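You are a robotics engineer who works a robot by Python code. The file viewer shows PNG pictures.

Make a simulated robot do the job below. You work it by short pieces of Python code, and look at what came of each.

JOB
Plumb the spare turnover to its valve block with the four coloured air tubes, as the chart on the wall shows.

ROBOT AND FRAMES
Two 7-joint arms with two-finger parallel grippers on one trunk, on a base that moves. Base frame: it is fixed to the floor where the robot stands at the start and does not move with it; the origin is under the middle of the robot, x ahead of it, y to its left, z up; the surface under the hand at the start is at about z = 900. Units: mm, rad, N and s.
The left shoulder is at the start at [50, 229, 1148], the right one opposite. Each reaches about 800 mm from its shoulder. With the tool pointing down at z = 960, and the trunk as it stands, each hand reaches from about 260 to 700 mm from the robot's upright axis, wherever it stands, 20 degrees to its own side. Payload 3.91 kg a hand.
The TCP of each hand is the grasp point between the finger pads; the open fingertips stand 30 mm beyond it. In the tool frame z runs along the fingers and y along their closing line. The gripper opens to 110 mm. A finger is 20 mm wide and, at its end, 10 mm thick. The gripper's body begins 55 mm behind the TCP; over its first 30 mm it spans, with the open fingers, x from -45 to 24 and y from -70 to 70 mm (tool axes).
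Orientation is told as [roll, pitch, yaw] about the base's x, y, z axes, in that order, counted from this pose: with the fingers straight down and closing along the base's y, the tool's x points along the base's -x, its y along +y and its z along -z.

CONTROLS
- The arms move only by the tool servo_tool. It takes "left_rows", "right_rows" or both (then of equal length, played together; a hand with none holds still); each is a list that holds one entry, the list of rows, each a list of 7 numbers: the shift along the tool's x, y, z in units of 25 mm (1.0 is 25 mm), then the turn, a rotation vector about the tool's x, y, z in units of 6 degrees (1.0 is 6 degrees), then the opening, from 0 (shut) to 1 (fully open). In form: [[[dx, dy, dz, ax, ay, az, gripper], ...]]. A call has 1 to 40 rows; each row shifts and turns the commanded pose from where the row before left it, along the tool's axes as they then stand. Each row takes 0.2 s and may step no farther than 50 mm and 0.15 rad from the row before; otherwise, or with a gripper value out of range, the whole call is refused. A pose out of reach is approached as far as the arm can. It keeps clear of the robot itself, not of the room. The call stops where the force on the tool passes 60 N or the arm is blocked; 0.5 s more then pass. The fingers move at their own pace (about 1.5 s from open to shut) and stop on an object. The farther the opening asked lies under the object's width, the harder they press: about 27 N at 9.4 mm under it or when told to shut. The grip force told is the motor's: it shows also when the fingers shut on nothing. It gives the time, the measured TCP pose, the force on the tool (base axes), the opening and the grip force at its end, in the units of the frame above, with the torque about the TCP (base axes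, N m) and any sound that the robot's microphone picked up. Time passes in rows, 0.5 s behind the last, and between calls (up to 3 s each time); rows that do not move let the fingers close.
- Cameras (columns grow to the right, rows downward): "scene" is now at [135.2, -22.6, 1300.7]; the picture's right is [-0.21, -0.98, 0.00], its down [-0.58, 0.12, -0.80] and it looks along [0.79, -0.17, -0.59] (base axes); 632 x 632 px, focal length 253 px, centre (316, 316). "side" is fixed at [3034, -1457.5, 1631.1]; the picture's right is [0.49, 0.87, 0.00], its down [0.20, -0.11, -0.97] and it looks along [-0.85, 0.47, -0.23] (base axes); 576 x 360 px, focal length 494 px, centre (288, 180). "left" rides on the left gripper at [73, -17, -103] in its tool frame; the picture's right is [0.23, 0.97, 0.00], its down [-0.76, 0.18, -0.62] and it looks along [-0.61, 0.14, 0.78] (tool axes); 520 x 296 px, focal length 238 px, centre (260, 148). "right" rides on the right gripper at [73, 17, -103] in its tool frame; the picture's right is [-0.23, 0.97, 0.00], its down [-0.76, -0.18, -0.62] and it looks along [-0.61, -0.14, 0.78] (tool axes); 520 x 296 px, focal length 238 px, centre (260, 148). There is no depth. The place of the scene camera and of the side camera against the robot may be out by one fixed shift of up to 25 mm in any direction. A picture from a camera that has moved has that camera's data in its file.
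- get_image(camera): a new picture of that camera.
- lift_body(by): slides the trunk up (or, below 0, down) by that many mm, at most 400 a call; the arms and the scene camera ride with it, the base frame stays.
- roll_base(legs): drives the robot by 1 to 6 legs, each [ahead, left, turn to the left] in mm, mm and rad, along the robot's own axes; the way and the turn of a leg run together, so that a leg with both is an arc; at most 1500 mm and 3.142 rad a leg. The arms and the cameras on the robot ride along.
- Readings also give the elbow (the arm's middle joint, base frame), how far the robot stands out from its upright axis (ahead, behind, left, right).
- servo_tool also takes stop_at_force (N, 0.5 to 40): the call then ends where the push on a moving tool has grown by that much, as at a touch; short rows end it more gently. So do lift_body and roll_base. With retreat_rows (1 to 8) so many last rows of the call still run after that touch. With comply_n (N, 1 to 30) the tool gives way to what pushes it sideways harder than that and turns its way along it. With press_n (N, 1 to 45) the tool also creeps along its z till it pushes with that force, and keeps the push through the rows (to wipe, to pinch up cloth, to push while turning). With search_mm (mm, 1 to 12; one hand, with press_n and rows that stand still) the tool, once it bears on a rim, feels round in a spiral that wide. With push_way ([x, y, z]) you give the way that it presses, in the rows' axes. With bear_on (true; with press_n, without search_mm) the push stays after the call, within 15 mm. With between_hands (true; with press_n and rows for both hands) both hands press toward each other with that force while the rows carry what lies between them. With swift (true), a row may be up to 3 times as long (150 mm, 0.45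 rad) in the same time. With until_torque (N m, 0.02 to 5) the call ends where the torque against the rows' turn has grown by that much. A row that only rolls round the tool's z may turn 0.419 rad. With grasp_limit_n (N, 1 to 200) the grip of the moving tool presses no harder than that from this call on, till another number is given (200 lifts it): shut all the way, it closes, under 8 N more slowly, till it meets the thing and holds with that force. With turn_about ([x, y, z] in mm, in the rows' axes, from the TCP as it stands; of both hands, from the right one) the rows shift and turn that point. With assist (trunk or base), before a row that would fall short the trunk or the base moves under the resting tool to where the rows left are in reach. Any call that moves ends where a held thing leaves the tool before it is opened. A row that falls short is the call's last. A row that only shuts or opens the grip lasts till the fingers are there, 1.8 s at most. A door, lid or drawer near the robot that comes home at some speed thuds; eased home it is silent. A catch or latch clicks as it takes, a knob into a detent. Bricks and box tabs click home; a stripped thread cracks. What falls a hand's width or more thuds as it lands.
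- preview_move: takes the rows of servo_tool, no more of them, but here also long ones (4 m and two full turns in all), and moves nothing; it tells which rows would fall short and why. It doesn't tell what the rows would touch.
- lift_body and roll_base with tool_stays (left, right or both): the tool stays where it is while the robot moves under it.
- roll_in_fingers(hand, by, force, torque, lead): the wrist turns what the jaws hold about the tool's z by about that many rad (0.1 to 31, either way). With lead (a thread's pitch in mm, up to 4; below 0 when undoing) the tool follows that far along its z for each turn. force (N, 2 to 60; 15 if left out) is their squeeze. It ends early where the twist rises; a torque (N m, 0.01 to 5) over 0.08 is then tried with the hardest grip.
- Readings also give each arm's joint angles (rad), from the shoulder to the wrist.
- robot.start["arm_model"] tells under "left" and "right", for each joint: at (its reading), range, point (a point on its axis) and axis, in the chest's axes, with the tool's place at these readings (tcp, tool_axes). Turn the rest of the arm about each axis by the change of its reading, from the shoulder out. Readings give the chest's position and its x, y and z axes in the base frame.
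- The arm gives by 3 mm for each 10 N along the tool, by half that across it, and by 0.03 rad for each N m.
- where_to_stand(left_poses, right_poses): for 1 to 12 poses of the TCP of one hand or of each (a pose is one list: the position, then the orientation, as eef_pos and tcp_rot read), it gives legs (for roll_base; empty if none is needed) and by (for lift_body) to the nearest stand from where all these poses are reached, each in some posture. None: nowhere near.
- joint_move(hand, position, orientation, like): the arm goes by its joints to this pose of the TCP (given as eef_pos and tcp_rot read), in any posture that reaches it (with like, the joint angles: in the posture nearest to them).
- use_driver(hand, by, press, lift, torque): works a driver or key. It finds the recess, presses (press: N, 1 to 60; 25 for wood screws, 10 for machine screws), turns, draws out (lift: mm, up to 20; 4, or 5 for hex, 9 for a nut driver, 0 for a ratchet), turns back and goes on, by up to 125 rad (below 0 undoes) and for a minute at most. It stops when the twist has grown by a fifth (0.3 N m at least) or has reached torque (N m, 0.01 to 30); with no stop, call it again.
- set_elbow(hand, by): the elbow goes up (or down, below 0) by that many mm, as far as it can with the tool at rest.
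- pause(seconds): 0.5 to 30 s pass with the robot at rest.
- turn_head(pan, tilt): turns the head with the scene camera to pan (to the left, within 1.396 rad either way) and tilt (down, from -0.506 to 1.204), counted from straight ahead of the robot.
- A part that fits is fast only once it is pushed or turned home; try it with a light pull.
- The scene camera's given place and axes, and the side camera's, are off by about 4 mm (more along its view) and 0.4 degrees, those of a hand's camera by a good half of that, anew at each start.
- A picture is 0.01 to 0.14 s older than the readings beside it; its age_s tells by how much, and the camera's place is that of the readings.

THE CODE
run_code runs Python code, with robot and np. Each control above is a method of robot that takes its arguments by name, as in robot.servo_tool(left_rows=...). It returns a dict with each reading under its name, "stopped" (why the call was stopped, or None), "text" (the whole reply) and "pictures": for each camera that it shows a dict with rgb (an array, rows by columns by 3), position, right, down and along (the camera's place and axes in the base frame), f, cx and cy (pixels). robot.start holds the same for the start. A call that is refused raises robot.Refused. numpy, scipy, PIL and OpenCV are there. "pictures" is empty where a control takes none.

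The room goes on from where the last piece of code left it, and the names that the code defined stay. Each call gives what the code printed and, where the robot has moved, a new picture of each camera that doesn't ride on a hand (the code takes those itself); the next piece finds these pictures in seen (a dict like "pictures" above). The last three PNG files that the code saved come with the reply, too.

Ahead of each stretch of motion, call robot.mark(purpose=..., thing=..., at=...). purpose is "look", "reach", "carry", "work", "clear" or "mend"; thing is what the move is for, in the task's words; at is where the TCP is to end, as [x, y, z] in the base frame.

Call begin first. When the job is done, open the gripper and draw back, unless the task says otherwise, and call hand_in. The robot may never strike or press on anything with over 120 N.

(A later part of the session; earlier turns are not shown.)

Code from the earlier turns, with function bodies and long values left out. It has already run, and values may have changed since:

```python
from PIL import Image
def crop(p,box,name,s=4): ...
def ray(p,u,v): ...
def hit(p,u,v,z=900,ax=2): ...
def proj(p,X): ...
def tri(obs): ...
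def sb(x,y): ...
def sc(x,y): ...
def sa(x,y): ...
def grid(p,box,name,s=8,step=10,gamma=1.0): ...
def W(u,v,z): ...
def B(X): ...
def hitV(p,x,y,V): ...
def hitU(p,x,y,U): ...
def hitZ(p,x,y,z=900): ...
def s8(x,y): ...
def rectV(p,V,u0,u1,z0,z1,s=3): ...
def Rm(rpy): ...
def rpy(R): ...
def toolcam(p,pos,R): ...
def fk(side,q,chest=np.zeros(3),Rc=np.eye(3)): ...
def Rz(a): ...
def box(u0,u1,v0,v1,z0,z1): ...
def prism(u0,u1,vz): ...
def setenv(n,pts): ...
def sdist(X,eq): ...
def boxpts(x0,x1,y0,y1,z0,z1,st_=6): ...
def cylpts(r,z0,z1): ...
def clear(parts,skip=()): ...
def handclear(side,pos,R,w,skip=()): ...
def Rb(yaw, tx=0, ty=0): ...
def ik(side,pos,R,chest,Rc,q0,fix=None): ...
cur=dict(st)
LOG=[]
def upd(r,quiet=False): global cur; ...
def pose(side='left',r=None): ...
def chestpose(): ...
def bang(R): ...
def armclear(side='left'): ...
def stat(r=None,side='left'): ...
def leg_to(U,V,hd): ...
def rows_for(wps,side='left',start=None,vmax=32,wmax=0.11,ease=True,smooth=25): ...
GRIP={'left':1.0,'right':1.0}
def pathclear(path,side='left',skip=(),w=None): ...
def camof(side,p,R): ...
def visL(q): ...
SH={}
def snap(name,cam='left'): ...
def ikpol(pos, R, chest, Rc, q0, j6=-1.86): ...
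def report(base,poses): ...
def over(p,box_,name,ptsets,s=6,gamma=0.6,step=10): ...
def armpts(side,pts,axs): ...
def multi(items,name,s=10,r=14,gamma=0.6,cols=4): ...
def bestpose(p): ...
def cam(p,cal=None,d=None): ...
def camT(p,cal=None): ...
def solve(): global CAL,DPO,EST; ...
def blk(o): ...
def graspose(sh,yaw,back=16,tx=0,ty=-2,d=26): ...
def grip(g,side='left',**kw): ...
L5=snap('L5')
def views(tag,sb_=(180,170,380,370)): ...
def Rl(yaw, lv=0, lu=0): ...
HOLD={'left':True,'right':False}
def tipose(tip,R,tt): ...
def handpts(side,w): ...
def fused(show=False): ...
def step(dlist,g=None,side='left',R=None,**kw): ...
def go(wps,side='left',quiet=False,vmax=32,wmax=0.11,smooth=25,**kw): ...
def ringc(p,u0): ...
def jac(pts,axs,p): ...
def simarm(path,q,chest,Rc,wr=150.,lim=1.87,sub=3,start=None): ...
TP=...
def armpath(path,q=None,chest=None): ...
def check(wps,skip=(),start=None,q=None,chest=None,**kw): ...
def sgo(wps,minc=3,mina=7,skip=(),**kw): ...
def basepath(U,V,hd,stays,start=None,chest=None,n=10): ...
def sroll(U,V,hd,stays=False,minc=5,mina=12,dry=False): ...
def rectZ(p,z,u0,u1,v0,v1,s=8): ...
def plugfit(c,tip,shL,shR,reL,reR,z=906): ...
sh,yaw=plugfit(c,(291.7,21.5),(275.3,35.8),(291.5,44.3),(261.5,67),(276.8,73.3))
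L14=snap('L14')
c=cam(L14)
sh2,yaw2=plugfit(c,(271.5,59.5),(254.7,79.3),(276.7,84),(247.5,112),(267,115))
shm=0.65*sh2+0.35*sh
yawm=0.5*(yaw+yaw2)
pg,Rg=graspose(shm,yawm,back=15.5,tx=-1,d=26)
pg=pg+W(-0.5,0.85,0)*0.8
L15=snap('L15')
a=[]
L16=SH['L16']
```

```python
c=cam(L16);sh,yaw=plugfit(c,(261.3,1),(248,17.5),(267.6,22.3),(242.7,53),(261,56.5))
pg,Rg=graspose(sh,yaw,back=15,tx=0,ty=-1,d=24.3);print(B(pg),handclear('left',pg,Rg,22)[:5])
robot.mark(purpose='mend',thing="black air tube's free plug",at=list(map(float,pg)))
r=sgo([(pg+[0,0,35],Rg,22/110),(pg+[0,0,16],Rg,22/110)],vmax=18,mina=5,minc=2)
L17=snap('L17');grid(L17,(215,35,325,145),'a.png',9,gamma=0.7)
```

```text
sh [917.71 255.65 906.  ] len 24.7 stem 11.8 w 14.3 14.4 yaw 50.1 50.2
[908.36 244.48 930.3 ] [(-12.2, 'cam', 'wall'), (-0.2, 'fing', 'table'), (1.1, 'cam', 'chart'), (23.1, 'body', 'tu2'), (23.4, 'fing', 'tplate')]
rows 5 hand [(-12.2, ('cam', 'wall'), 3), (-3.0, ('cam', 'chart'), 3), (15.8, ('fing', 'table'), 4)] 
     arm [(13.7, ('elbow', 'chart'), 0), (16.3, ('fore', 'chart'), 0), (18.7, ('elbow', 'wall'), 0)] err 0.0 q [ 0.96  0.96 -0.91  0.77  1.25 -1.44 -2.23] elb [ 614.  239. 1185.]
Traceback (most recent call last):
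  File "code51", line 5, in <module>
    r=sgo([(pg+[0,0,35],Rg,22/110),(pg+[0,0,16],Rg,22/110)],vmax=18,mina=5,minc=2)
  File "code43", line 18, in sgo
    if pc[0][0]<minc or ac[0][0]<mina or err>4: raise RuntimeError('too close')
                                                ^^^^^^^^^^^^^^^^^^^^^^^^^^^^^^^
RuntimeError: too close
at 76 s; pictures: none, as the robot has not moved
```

```python
ctr=sh-15*np.array([np.cos(np.radians(yaw)),np.sin(np.radians(yaw)),0])
R1_=Rl(45,-7.5,0);p1=W(*ctr)-R1_[:,2]*27.5
print(B(p1),handclear('left',p1,R1_,23)[:4])
ctr2=ctr+np.array([5,-11,0]);R2_=Rb(33,0,-1);p2=W(*ctr2)-R2_[:,2]*25.5
print(B(p2),handclear('left',p2,R2_,20)[:4])
r=sgo([(p1+W(0,-4,35),R1_,23/110),(p1+W(0,-1,16),R1_,23/110)],vmax=18,mina=5,minc=2)
L17=snap('L17');grid(L17,(215,35,325,145),'a.png',9,gamma=0.7)
```

```text
[908.09 240.56 933.26] [(0.3, 'fing', 'table'), (7.2, 'cam', 'chart'), (8.9, 'body', 'tu2'), (12.2, 'body', 'tu')]
[913.46 233.39 931.5 ] [(1.0, 'fing', 'table'), (6.3, 'body', 'tu2'), (11.4, 'fing', 'tplate'), (13.2, 'cam', 'chart')]
rows 5 hand [(8.2, ('cam', 'chart'), 4), (13.2, ('cam', 'wall'), 4), (13.5, ('body', 'tu'), 3)] 
     arm [(14.0, ('elbow', 'chart'), 0), (17.2, ('fore', 'chart'), 0), (19.0, ('elbow', 'wall'), 0)] err 0.0 q [ 0.97  0.97 -0.97  0.89  1.13 -1.45 -2.19] elb [ 612.  241. 1186.]
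t 77.9 stop None | tcp [908.4 241.1 949.8] ang [44.9  5.6  5.1] F [0.2 0.1 0.2] w 23.4 gf 0.1
   q [ 0.96  0.97 -0.96  0.89  1.13 -1.46 -2.19] elb [ 614.  242. 1188.] chest [ 266. -147. 1284.] hd -17.7
at 78 s; pictures: scene, side, a.png
```

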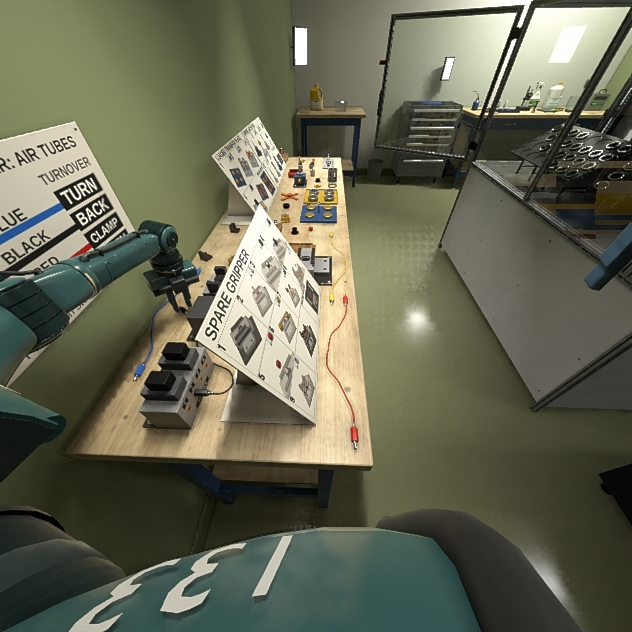

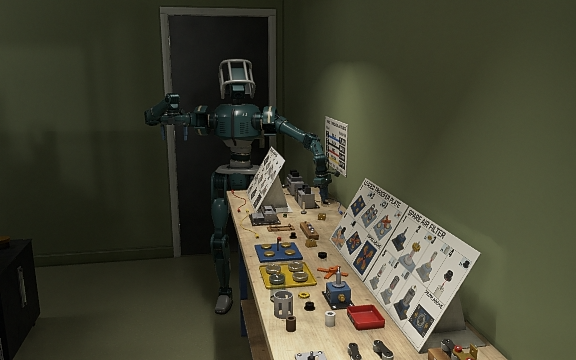

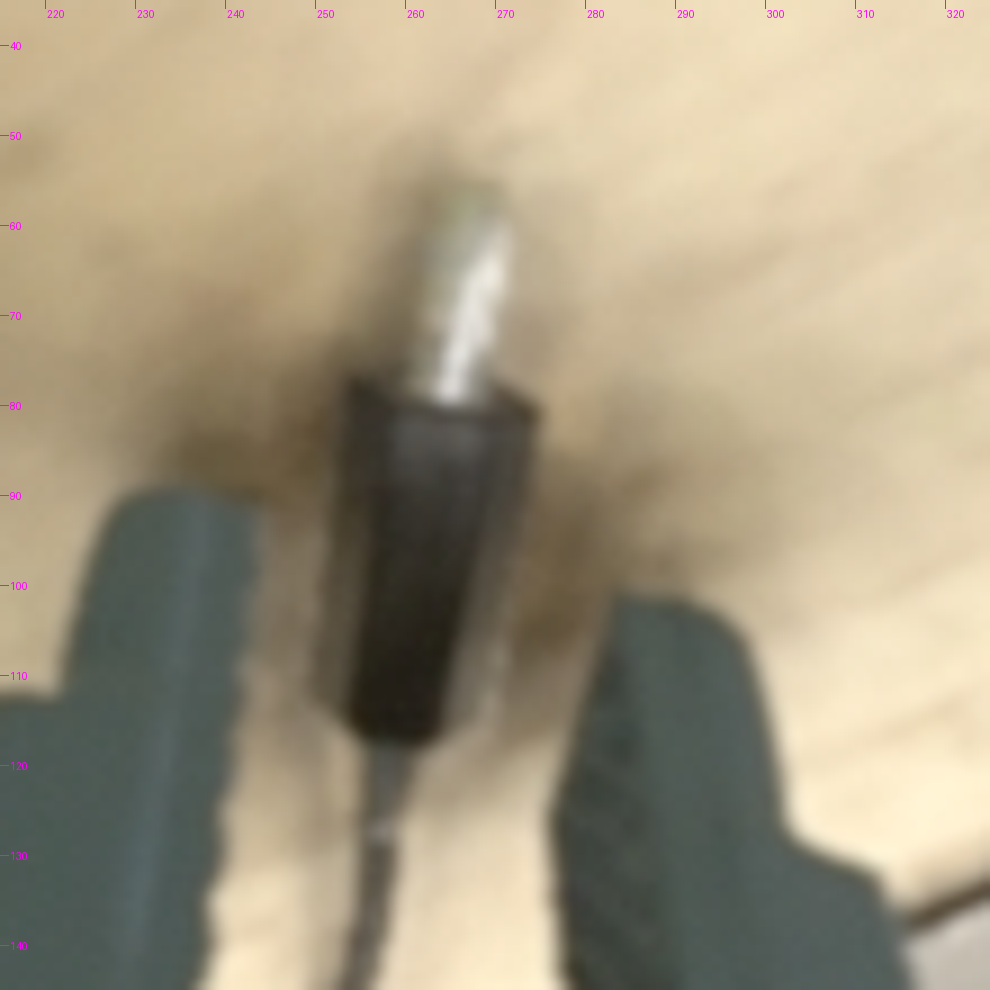

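```python
SK=[('fing','table'),('fing','tplate'),('plug','table'),('plug','tplate'),('fing','vplate'),('plug','vplate')]
r=sgo([(p1+W(0,0,0.7),R1_,23/110,6),(p2+W(0,0,0.7),R2_,19/110,4)],wmax=0.06,smooth=0,skip=SK,stop_at_force=4,mina=5)
L18=snap('L18');grid(L18,(215,35,325,145),'a.png',9,gamma=0.7);t,R=fused(True)
```

```text
rows 7 hand [(6.6, ('body', 'tu2'), 6), (7.0, ('cam', 'chart'), 0), (12.0, ('cam', 'wall'), 0)] 
     arm [(33.6, ('elbow', 'chart'), 0), (34.3, ('fore', 'chart'), 0), (38.6, ('elbow', 'wall'), 0)] err 0.0 q [ 0.97  0.91 -0.93  0.72  1.24 -1.42 -2.54] elb [ 621.  226. 1179.]
t 80.0 stop None | tcp [912.8 231.2 932.3] ang [32.7 -0.5 -0.8] F [ 1.1 -0.7  0.2] w 19.2 gf 0.0
   q [ 0.96  0.92 -0.92  0.74  1.24 -1.41 -2.53] elb [ 622.  228. 1182.] chest [ 266. -147. 1284.] hd -17.7
read [912.77 231.2  932.3 ] cam [912.04 232.64 932.17] fk [912.26 231.99 932.15]
at 80 s; pictures: scene, side, a.png
```

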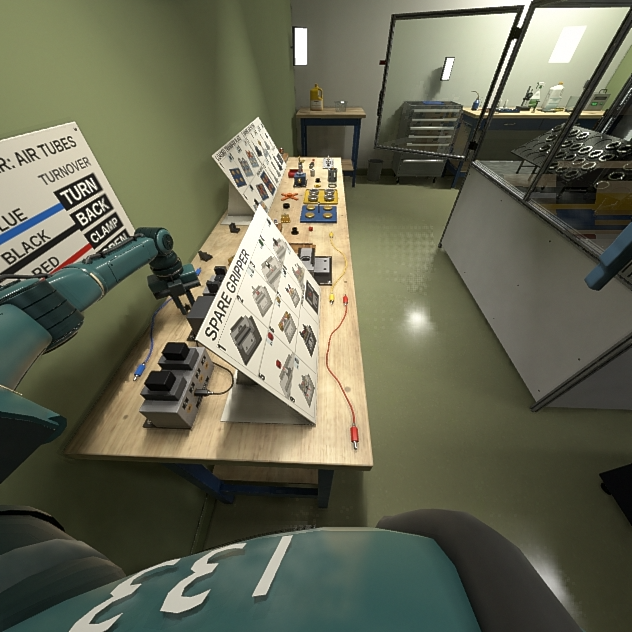

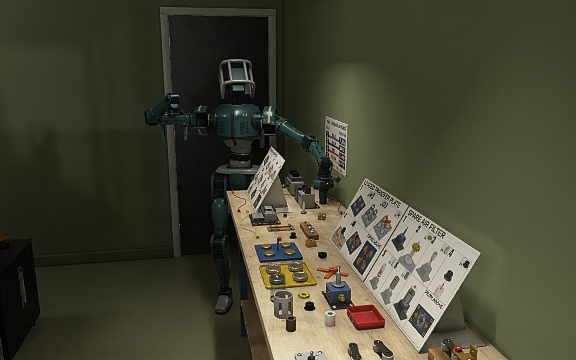

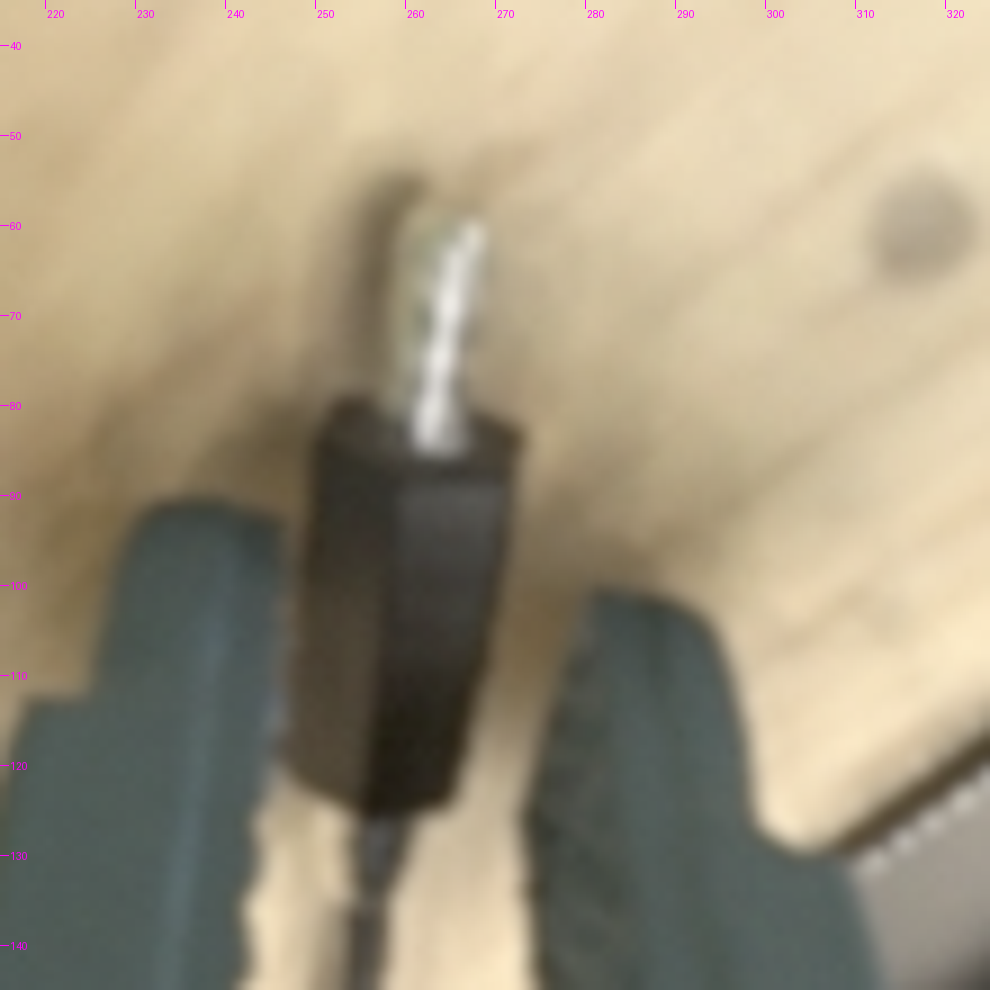

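```python
t,R=fused();pt=t+R[:,0]*4-R[:,1]*1.0;pt[2]=929.3
r=go([(pt+[0,0,2],Rb(35,0,-1),19/110,3),(pt,Rb(35,0,-1),19/110,1)],smooth=0,stop_at_force=2.5)
t,R=fused(True)
r=robot.servo_tool(left_rows=[[[0,0,0,0,0,0,0]]*3]);upd(r);GRIP['left']=0
L19=snap('L19');grid(L19,(230,50,300,150),'a.png',9,gamma=0.5)
```

```text
t 81.1 stop None | tcp [915.6 236.1 931.4] ang [35.1  0.2 -1. ] F [-0.5 -0.1  2.6] w 19.2 gf 0.0
   q [ 0.98  0.89 -0.92  0.68  1.22 -1.41 -2.52] elb [ 628.  221. 1176.] chest [ 266. -148. 1284.] hd -17.7
read [915.56 236.12 931.4 ] cam [915.89 236.06 930.45] fk [915.52 235.31 929.98]
t 82.1 stop None | tcp [917.  234.9 928.7] ang [35.1 -0.  -0.8] F [ 0.9 -1.1  2.5] w 13.7 gf 27.0
   q [ 0.98  0.89 -0.92  0.68  1.22 -1.41 -2.52] elb [ 626.  218. 1178.] chest [ 266. -148. 1284.] hd -17.7
at 82 s; pictures: scene, side, a.png
```

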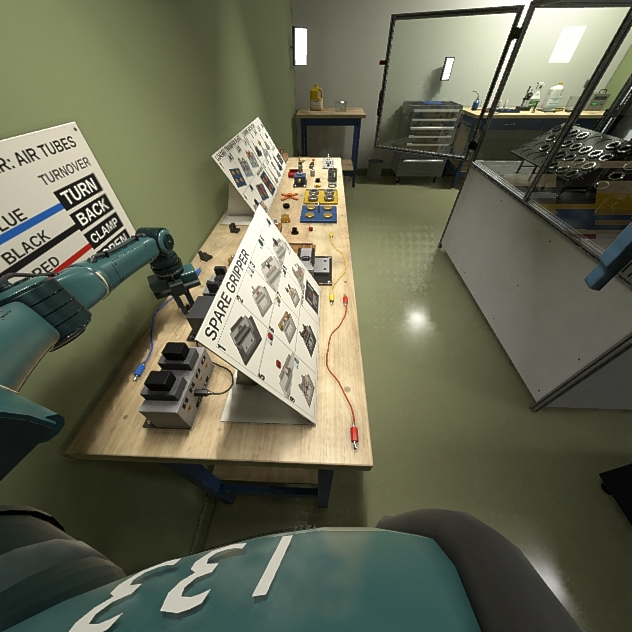

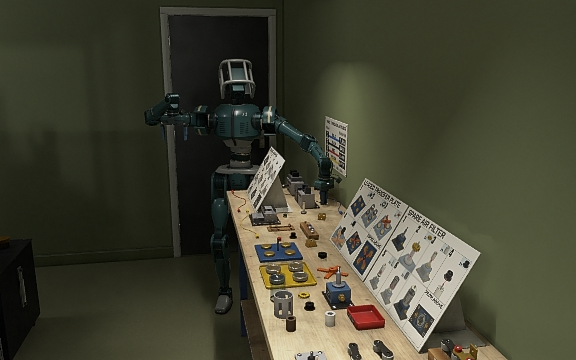

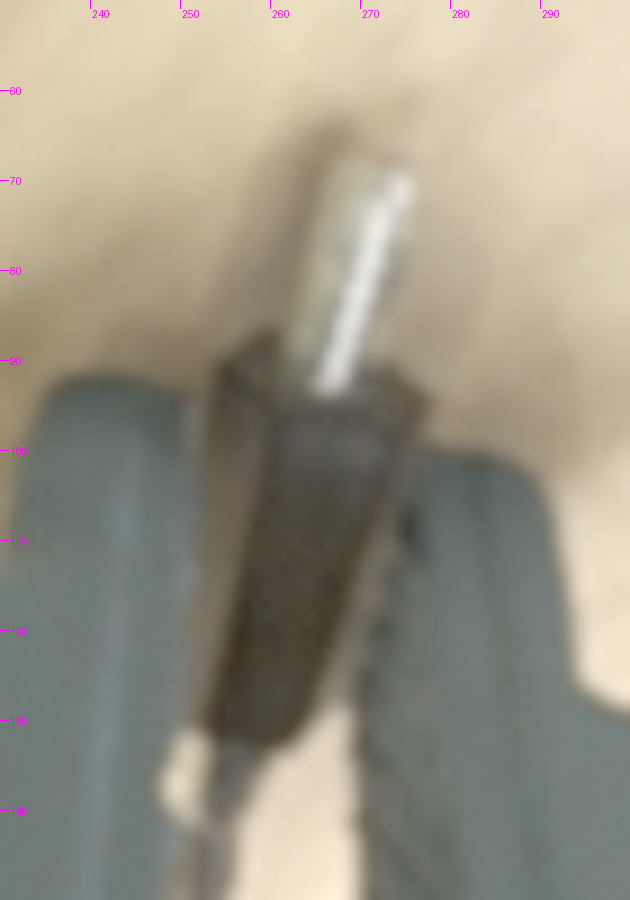

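```python
HOLD['left']=True
robot.mark(purpose='carry',thing='black air tube to turnover port BACK',at=list(map(float,W(824.6,82,968))))
r=step([(0,0,3),(-1,-1,4),(-2,-2,5),(0,0,0),(0,0,0)])
L20=snap('L20');a=[]
for p in(L19,L20):
    grid(p,(230,50,300,150),'t.png',9,gamma=0.5);a.append(np.array(Image.open('t.png')))
Image.fromarray(np.hstack(a)).save('t.png')
```

```text
t 83.2 stop None | tcp [913.2 233.  942.7] ang [35.1  0.2 -0.9] F [-0.3 -0.5  1. ] w 13.7 gf 26.9
   q [ 0.97  0.92 -0.91  0.75  1.23 -1.44 -2.48] elb [ 621.  230. 1183.] chest [ 266. -148. 1284.] hd -17.7
at 83 s; pictures: scene, side, t.png
```

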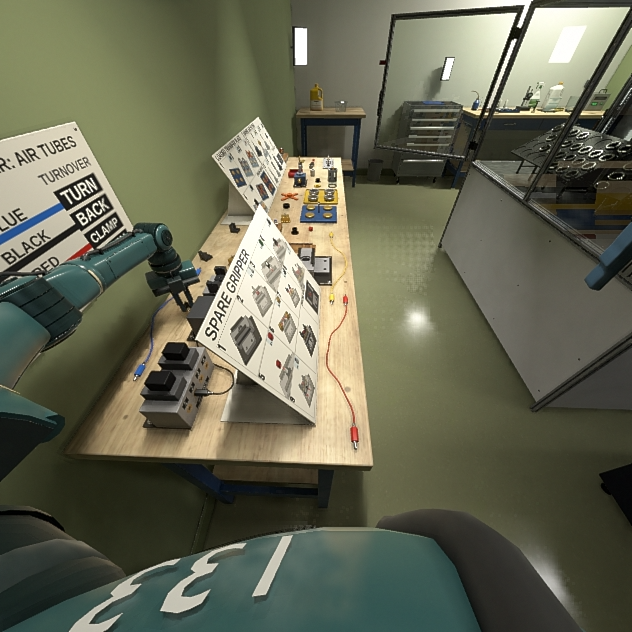

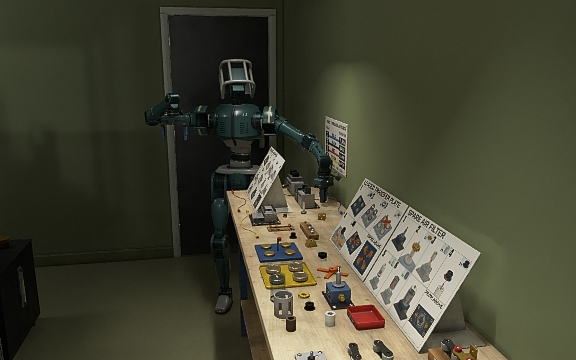

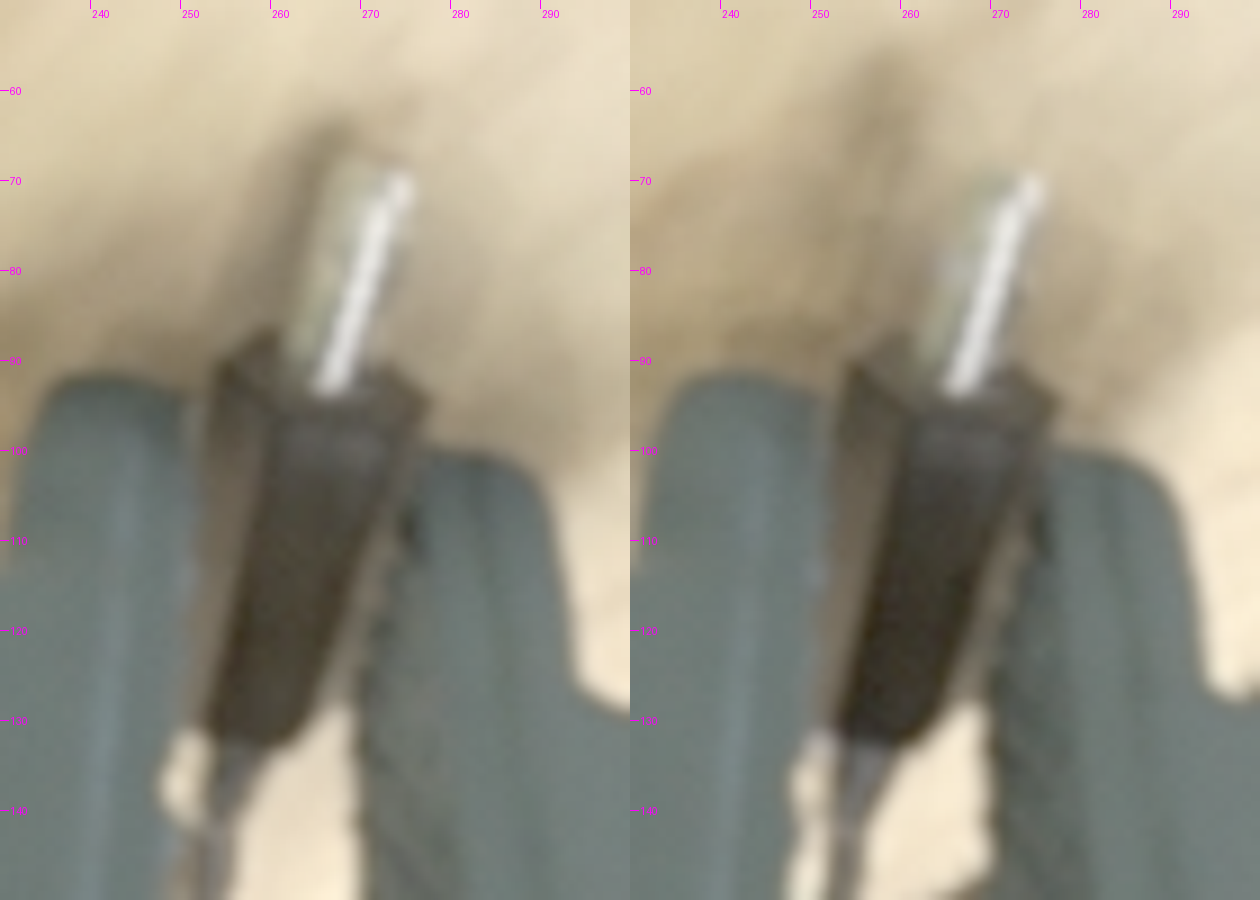

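```python
r=sgo([(W(895,226,962),Rl(38,0,0),0),(W(888,222,985),Rl(45,0,0),0)],skip=SK,mina=3,vmax=8,stop_at_force=6)
L,S,D=views('21',(60,200,300,440))
```

```text
rows 8 hand [(7.5, ('cam', 'chart'), 0), (12.5, ('cam', 'wall'), 0), (13.0, ('body', 'jaws'), 4)] 
     arm [(3.6, ('elbow', 'chart'), 7), (7.2, ('fore', 'chart'), 7), (8.6, ('elbow', 'wall'), 7)] err 0.0 q [ 0.91  1.08 -0.87  1.09  1.27 -1.52 -2.14] elb [ 592.  268. 1196.]
t 85.8 stop None | tcp [887.  220.7 984. ] ang [45.1  0.1 -0.1] F [ 0.8  0.8 -0.7] w 13.7 gf 27.0
   q [ 0.9   1.08 -0.87  1.09  1.26 -1.52 -2.13] elb [ 593.  270. 1195.] chest [ 266. -148. 1284.] hd -17.7
at 86 s; pictures: scene, side, a.png, b.png, c.png
```

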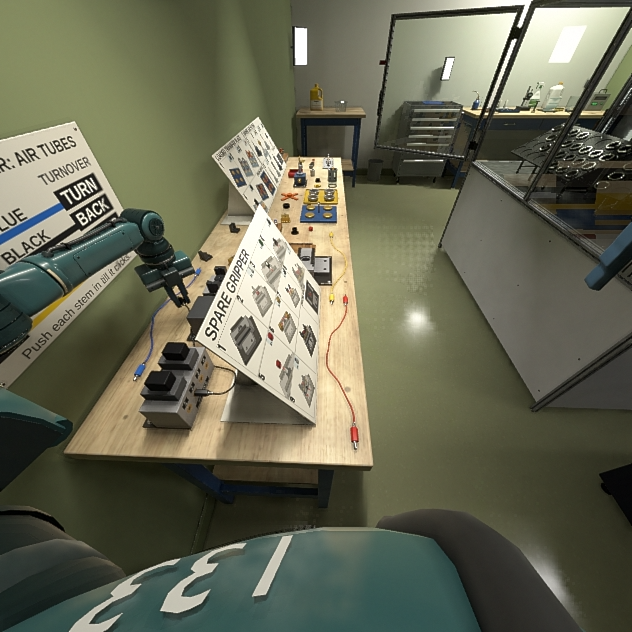

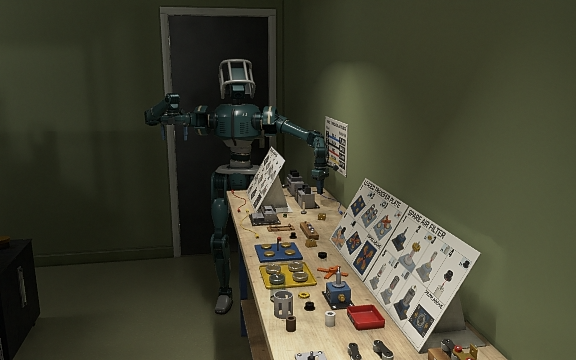

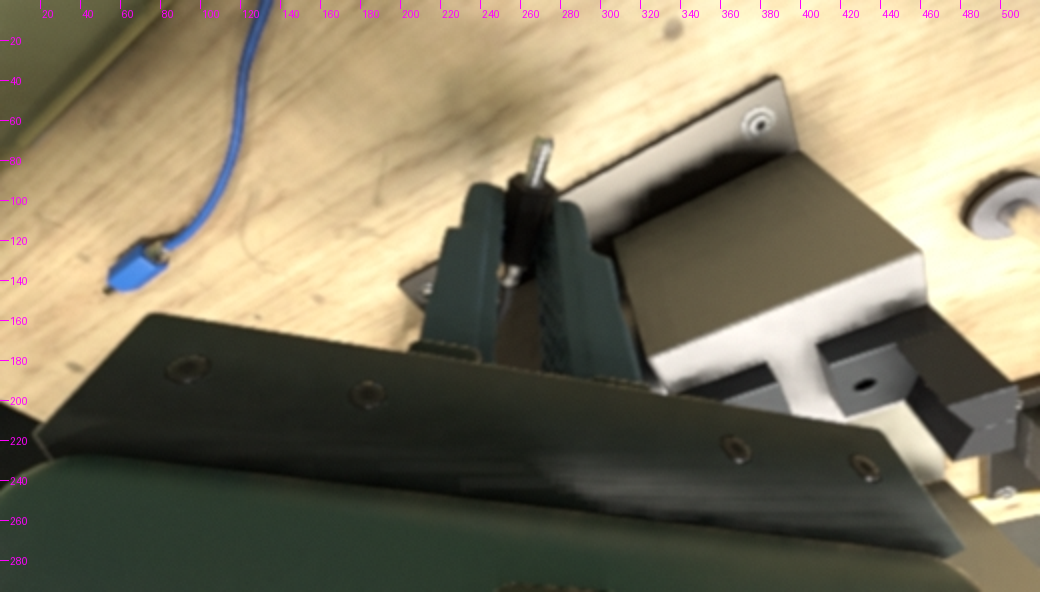

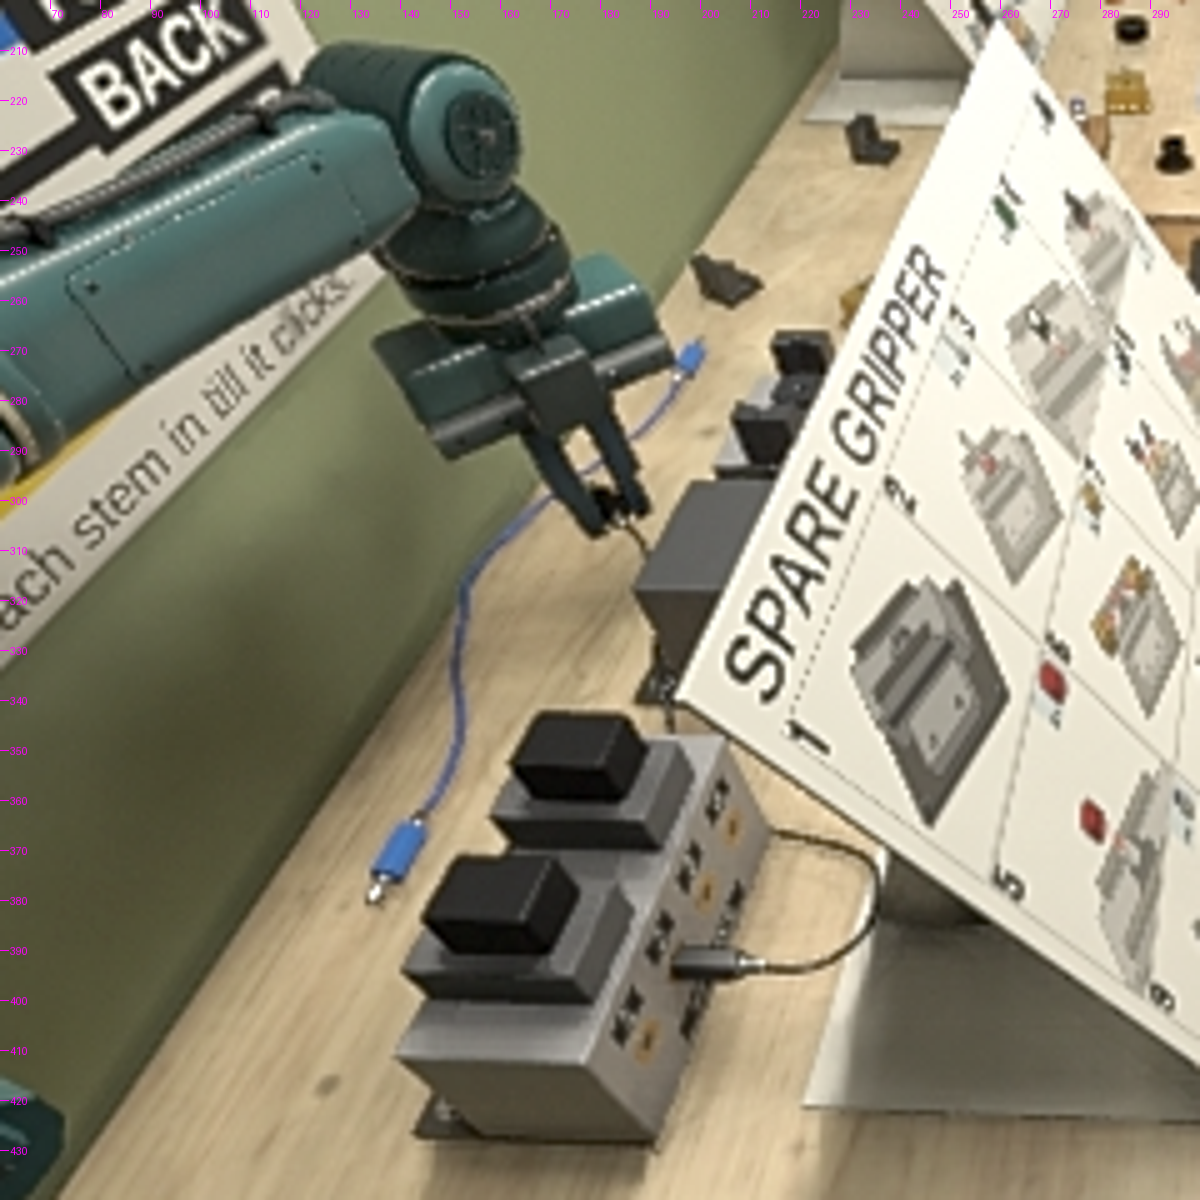

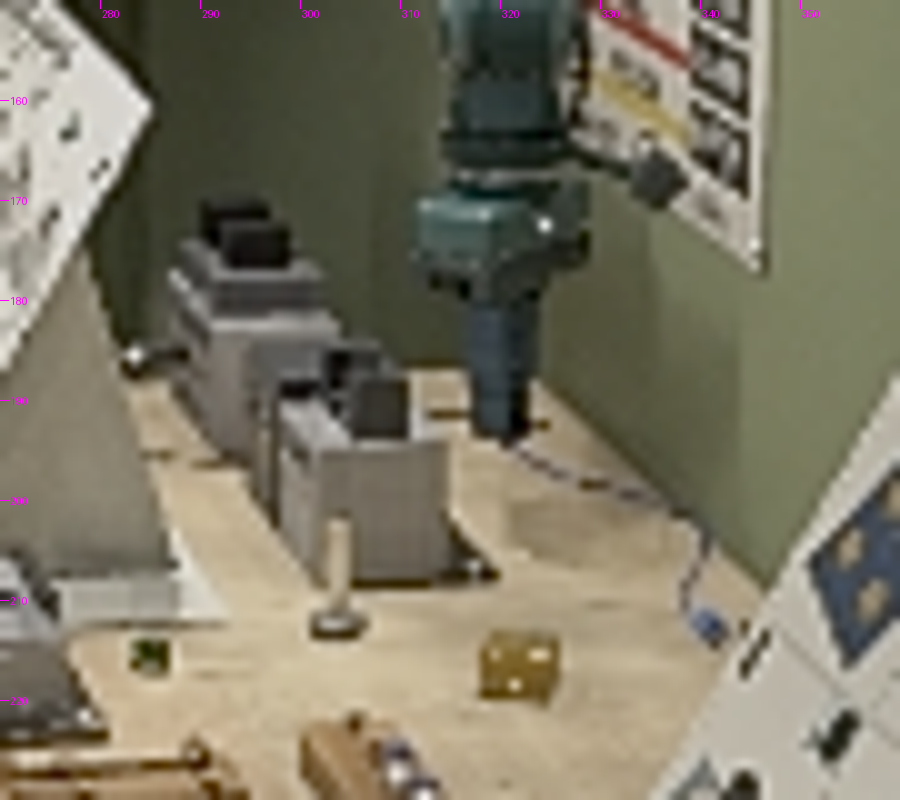

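```python
r=sroll(152,-166,-17.7,mina=2)
wps=[(W(768,170,988),Rl(65,0,0),0),(W(766,110,988),Rl(85,0.5,0),0),(W(772,66,986),Rl(90,2,0),0)]
r=sgo(wps,vmax=18,mina=5)
L,S,D=views('22',(80,170,320,410))
```

```text
roll hand [(13.2, ('cam', 'chart'), 0), (14.0, ('fing', 'tu'), 8)] arm [(5.4, ('elbow', 'chart'), 0), (9.2, ('fore', 'chart'), 0), (10.4, ('elbow', 'wall'), 0)] err 0.0 elb [ 477.  250. 1195.]
t 87.4 stop None | tcp [773.7 203.6 984.5] ang [45.1  0.1 -0.1] F [-0.3 -0.1  0.4] w 13.6 gf 27.4
   q [ 0.9   1.08 -0.87  1.09  1.26 -1.52 -2.13] elb [ 477.  250. 1196.] chest [ 152. -166. 1284.] hd -17.7
rows 11 hand [(10.1, ('fing', 'tu'), 3), (14.2, ('body', 'sol2'), 9), (14.6, ('fing', 'vb'), 6)] 
     arm [(12.5, ('wrist', 'sign'), 10), (26.6, ('fore', 'chart'), 0), (27.4, ('elbow', 'wall'), 0)] err 0.0 q [ 0.92  0.9  -0.85  1.27  1.17 -1.6  -1.05] elb [ 503.  207. 1170.]
t 90.1 stop None | tcp [771.   65.4 987.7] ang [90.  0. -2.] F [-0.4 -0.1 -0.8] w 13.6 gf 27.0
   q [ 0.91  0.9  -0.83  1.27  1.16 -1.61 -1.05] elb [ 503.  206. 1168.] chest [ 153. -166. 1284.] hd -17.7
at 90 s; pictures: scene, side, a.png, b.png, c.png
```

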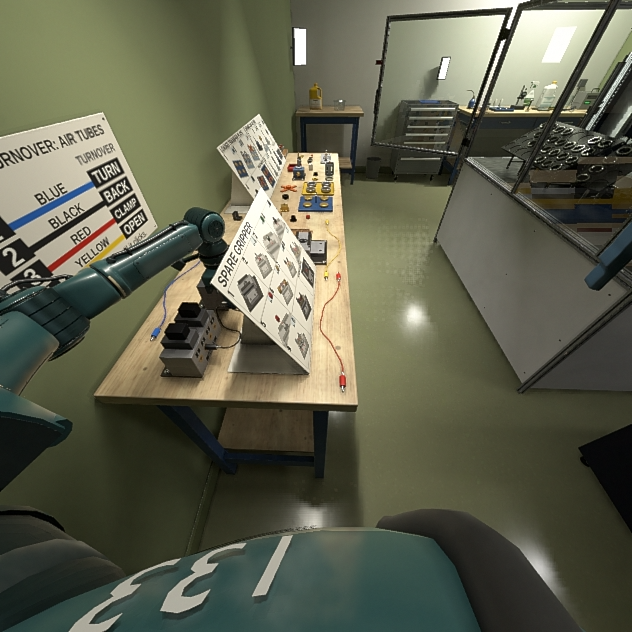

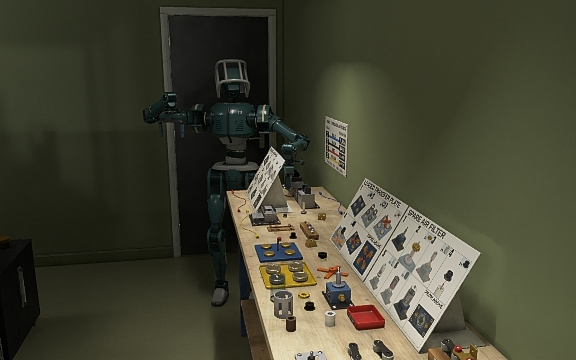

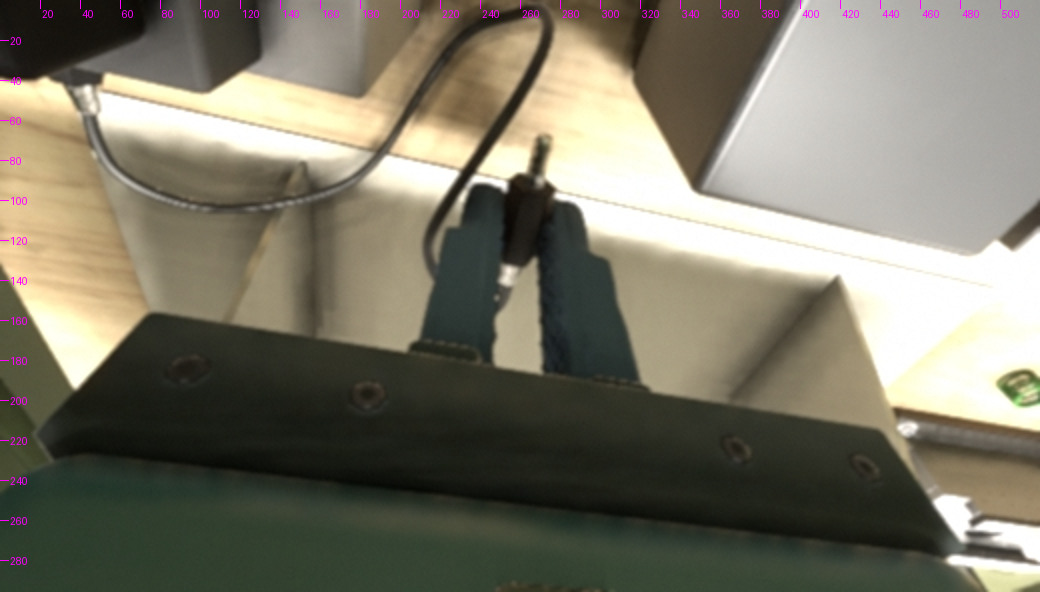

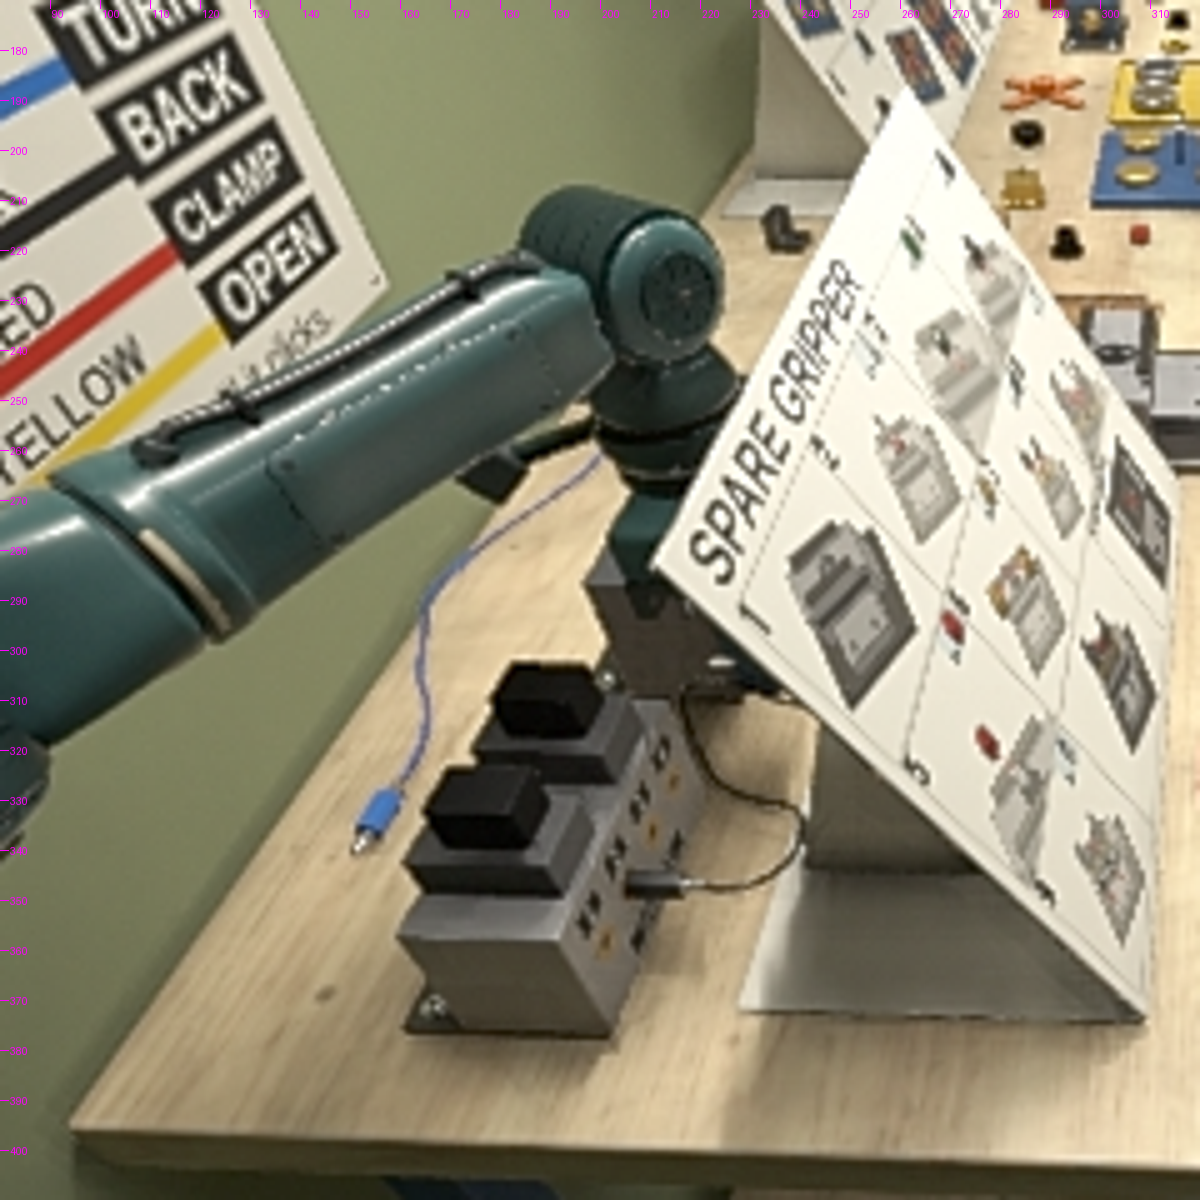

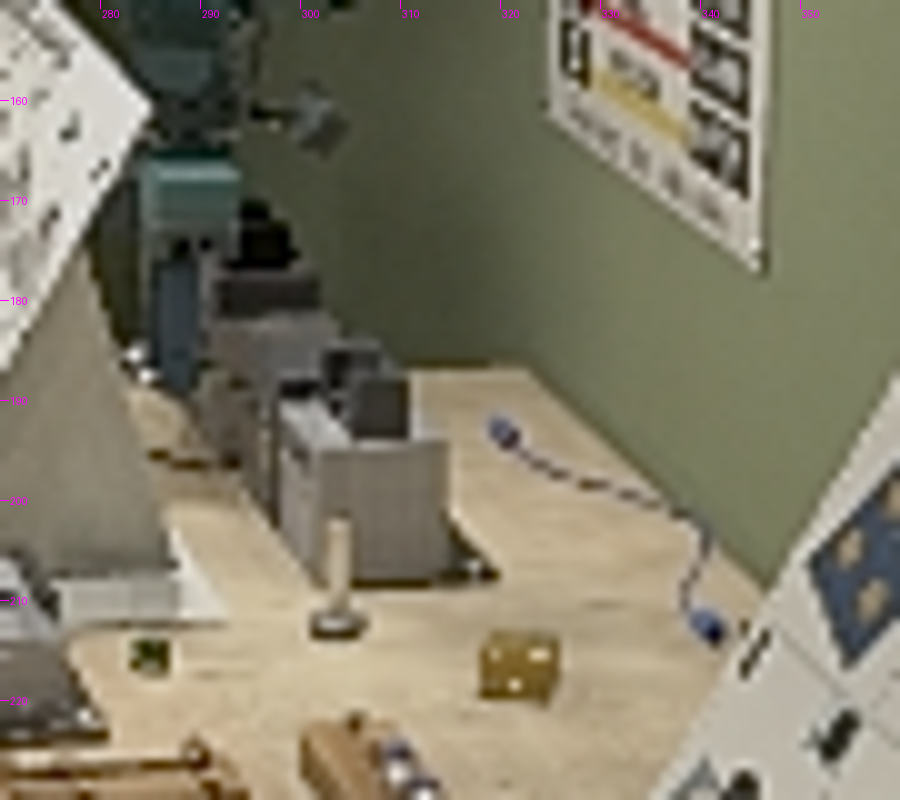

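```python
L22=SH['L22'];a=[]
for p in(L20,L22):
    grid(p,(230,50,300,150),'t.png',9,gamma=0.5);a.append(np.array(Image.open('t.png')))
Image.fromarray(np.hstack(a)).save('t.png')
ct=camT(L19);print('L19 sh',hit(ct,265.7,92.3,24.2),'tip',hit(ct,271.8,69,24.0),'| L5 sh',hit(ct,266.6,89.8,25.9),hit(ct,272.8,67.3,25.4))
```

```text
L19 sh [15.01 -0.24 24.2 ] tip [29.01 -0.36 24.  ] | L5 sh [15.86  0.12 25.9 ] [29.55  0.12 25.4 ]
at 90 s; pictures: t.png
```

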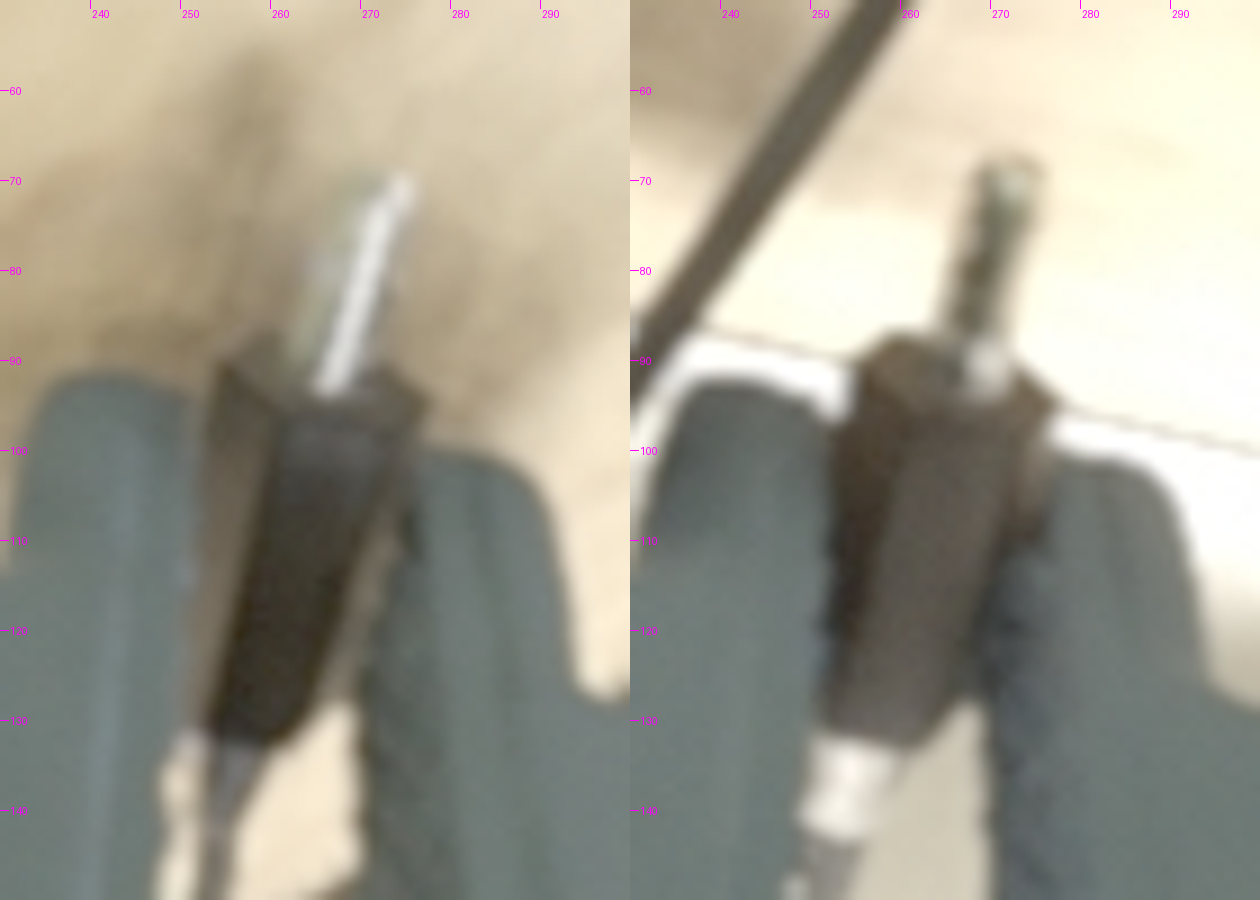

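```python
def feed(port,TT,thing):
    t,R=fused(True);tip=B(t+R@TT);e=port-tip;print('tip',tip,'err',e)
    robot.mark(purpose='work',thing=thing,at=list(map(float,t+W(0,e[1]+12.6,0))))
    n=int(np.ceil((e[1]+9)/2))
    r=step([(e[0],0.5,e[2])]+[(0,2,0)]*n,stop_at_force=6)
    t,R=fused();tip=B(t+R@TT);print('tip',tip,'depth',round(tip[1]-port[1],1));return tip[1]-port[1]
TT=np.array([29.0,-0.2,24.0]);Ri=Rl(90,1.5);port=TP['BACK']+[0,0,0.3]
pre=tipose(port-[0,4.5,0],Ri,TT)
r=sgo([(pre+W(-12,-1,6),Rl(90,2),0),(pre,Ri,0)],vmax=18,minc=2,mina=5)
dep=feed(port,TT,'black air tube into turnover port BACK')
```

```text
rows 5 hand [(3.2, ('plug', 'tu'), 4), (21.4, ('fing', 'tu'), 4), (21.5, ('body', 'sol2'), 0)] 
     arm [(11.6, ('wrist', 'sign'), 1), (29.4, ('fore', 'sign'), 4), (66.6, ('elbow', 'chart'), 0)] err 0.0 q [ 1.04  0.71 -0.88  0.87  1.09 -1.55 -1.24] elb [ 536.  152. 1173.]
t 91.6 stop None | tcp [826.   67.5 968. ] ang [90.  -0.1 -1.7] F [-0.1 -0.4 -0.1] w 13.6 gf 27.2
   q [ 1.05  0.7  -0.87  0.85  1.09 -1.55 -1.25] elb [ 541.  150. 1174.] chest [ 153. -166. 1284.] hd -17.7
read [825.99  67.47 968.  ] cam [826.17  66.7  968.53] fk [826.34  66.09 968.77]
tip [825.97  95.19 943.53] err [-1.37  4.11  0.07]
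t 93.5 stop None | tcp [825.   77.1 969.1] ang [89.7  0.1 -2.1] F [ 0.1 -5.9 -1.1] w 13.6 gf 27.1
   q [ 1.04  0.73 -0.86  0.85  1.1  -1.55 -1.28] elb [ 532.  156. 1170.] chest [ 152. -167. 1284.] hd -17.7
tip [824.72 105.29 943.48] depth 6.0
at 94 s; pictures: scene, side
```

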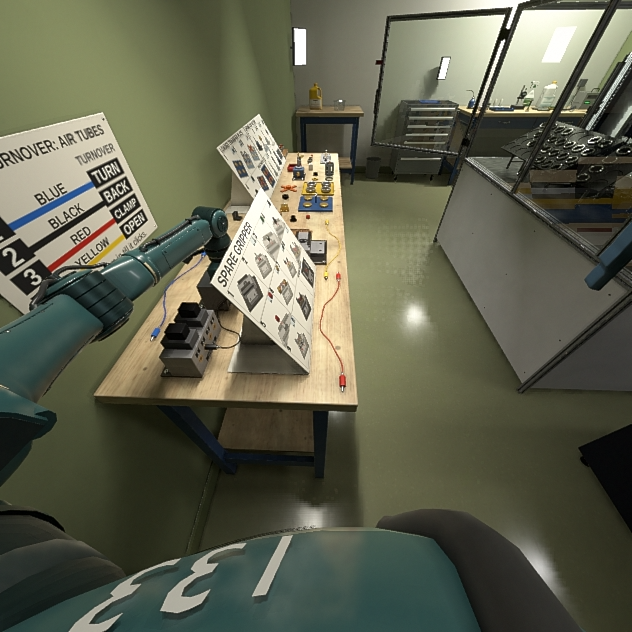

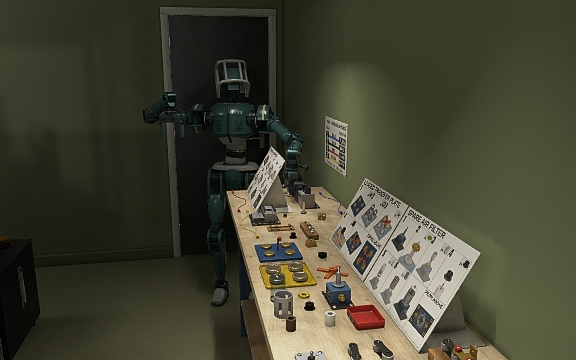

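```python
def depth(port,TT):
    t,R=fused();tip=B(t+R@TT);d=tip[1]-port[1];print('   tip',tip,'depth',round(d,1));return d
def home(port,TT,n=7):
    r=step([(0,1.5,0)]*n,stop_at_force=24);d=depth(port,TT)
    return 'snap' in r['text'] or 'click' in r['text'],d
def pulltest(port,TT):
    F=-B(cur['left_wrist_force'])[1];back=max(F,0)*0.55+4
    r=step([(0,-back/4,0)]*4+[(0,0,0)]*2);d=depth(port,TT);return B(cur['left_wrist_force'])[1],d
ok,d=home(port,TT)
if ok: print(pulltest(port,TT))
```

```text
t 95.3 stop None | tcp [825.   84.4 968.1] ang [89.7  0.1 -2.2] F [  0.6 -13.4  -1.1] w 13.6 gf 27.3
   q [ 1.03  0.74 -0.85  0.85  1.1  -1.54 -1.29] elb [ 534.  160. 1172.] chest [ 153. -168. 1284.] hd -17.7
   SOUND ['heard: snap']
   tip [824.72 112.18 943.19] depth 12.9
t 96.6 stop None | tcp [825.1  84.  967.6] ang [90.2  0.  -1.2] F [ 2.2  2.4 -0.4] w 13.6 gf 26.9
   q [ 1.04  0.73 -0.86  0.86  1.08 -1.55 -1.27] elb [ 534.  161. 1174.] chest [ 153. -167. 1284.] hd -17.6
   tip [825.04 112.38 943.2 ] depth 13.1
(np.float64(2.39825964093578), np.float64(13.079648482045812))
at 97 s; pictures: scene, side
```

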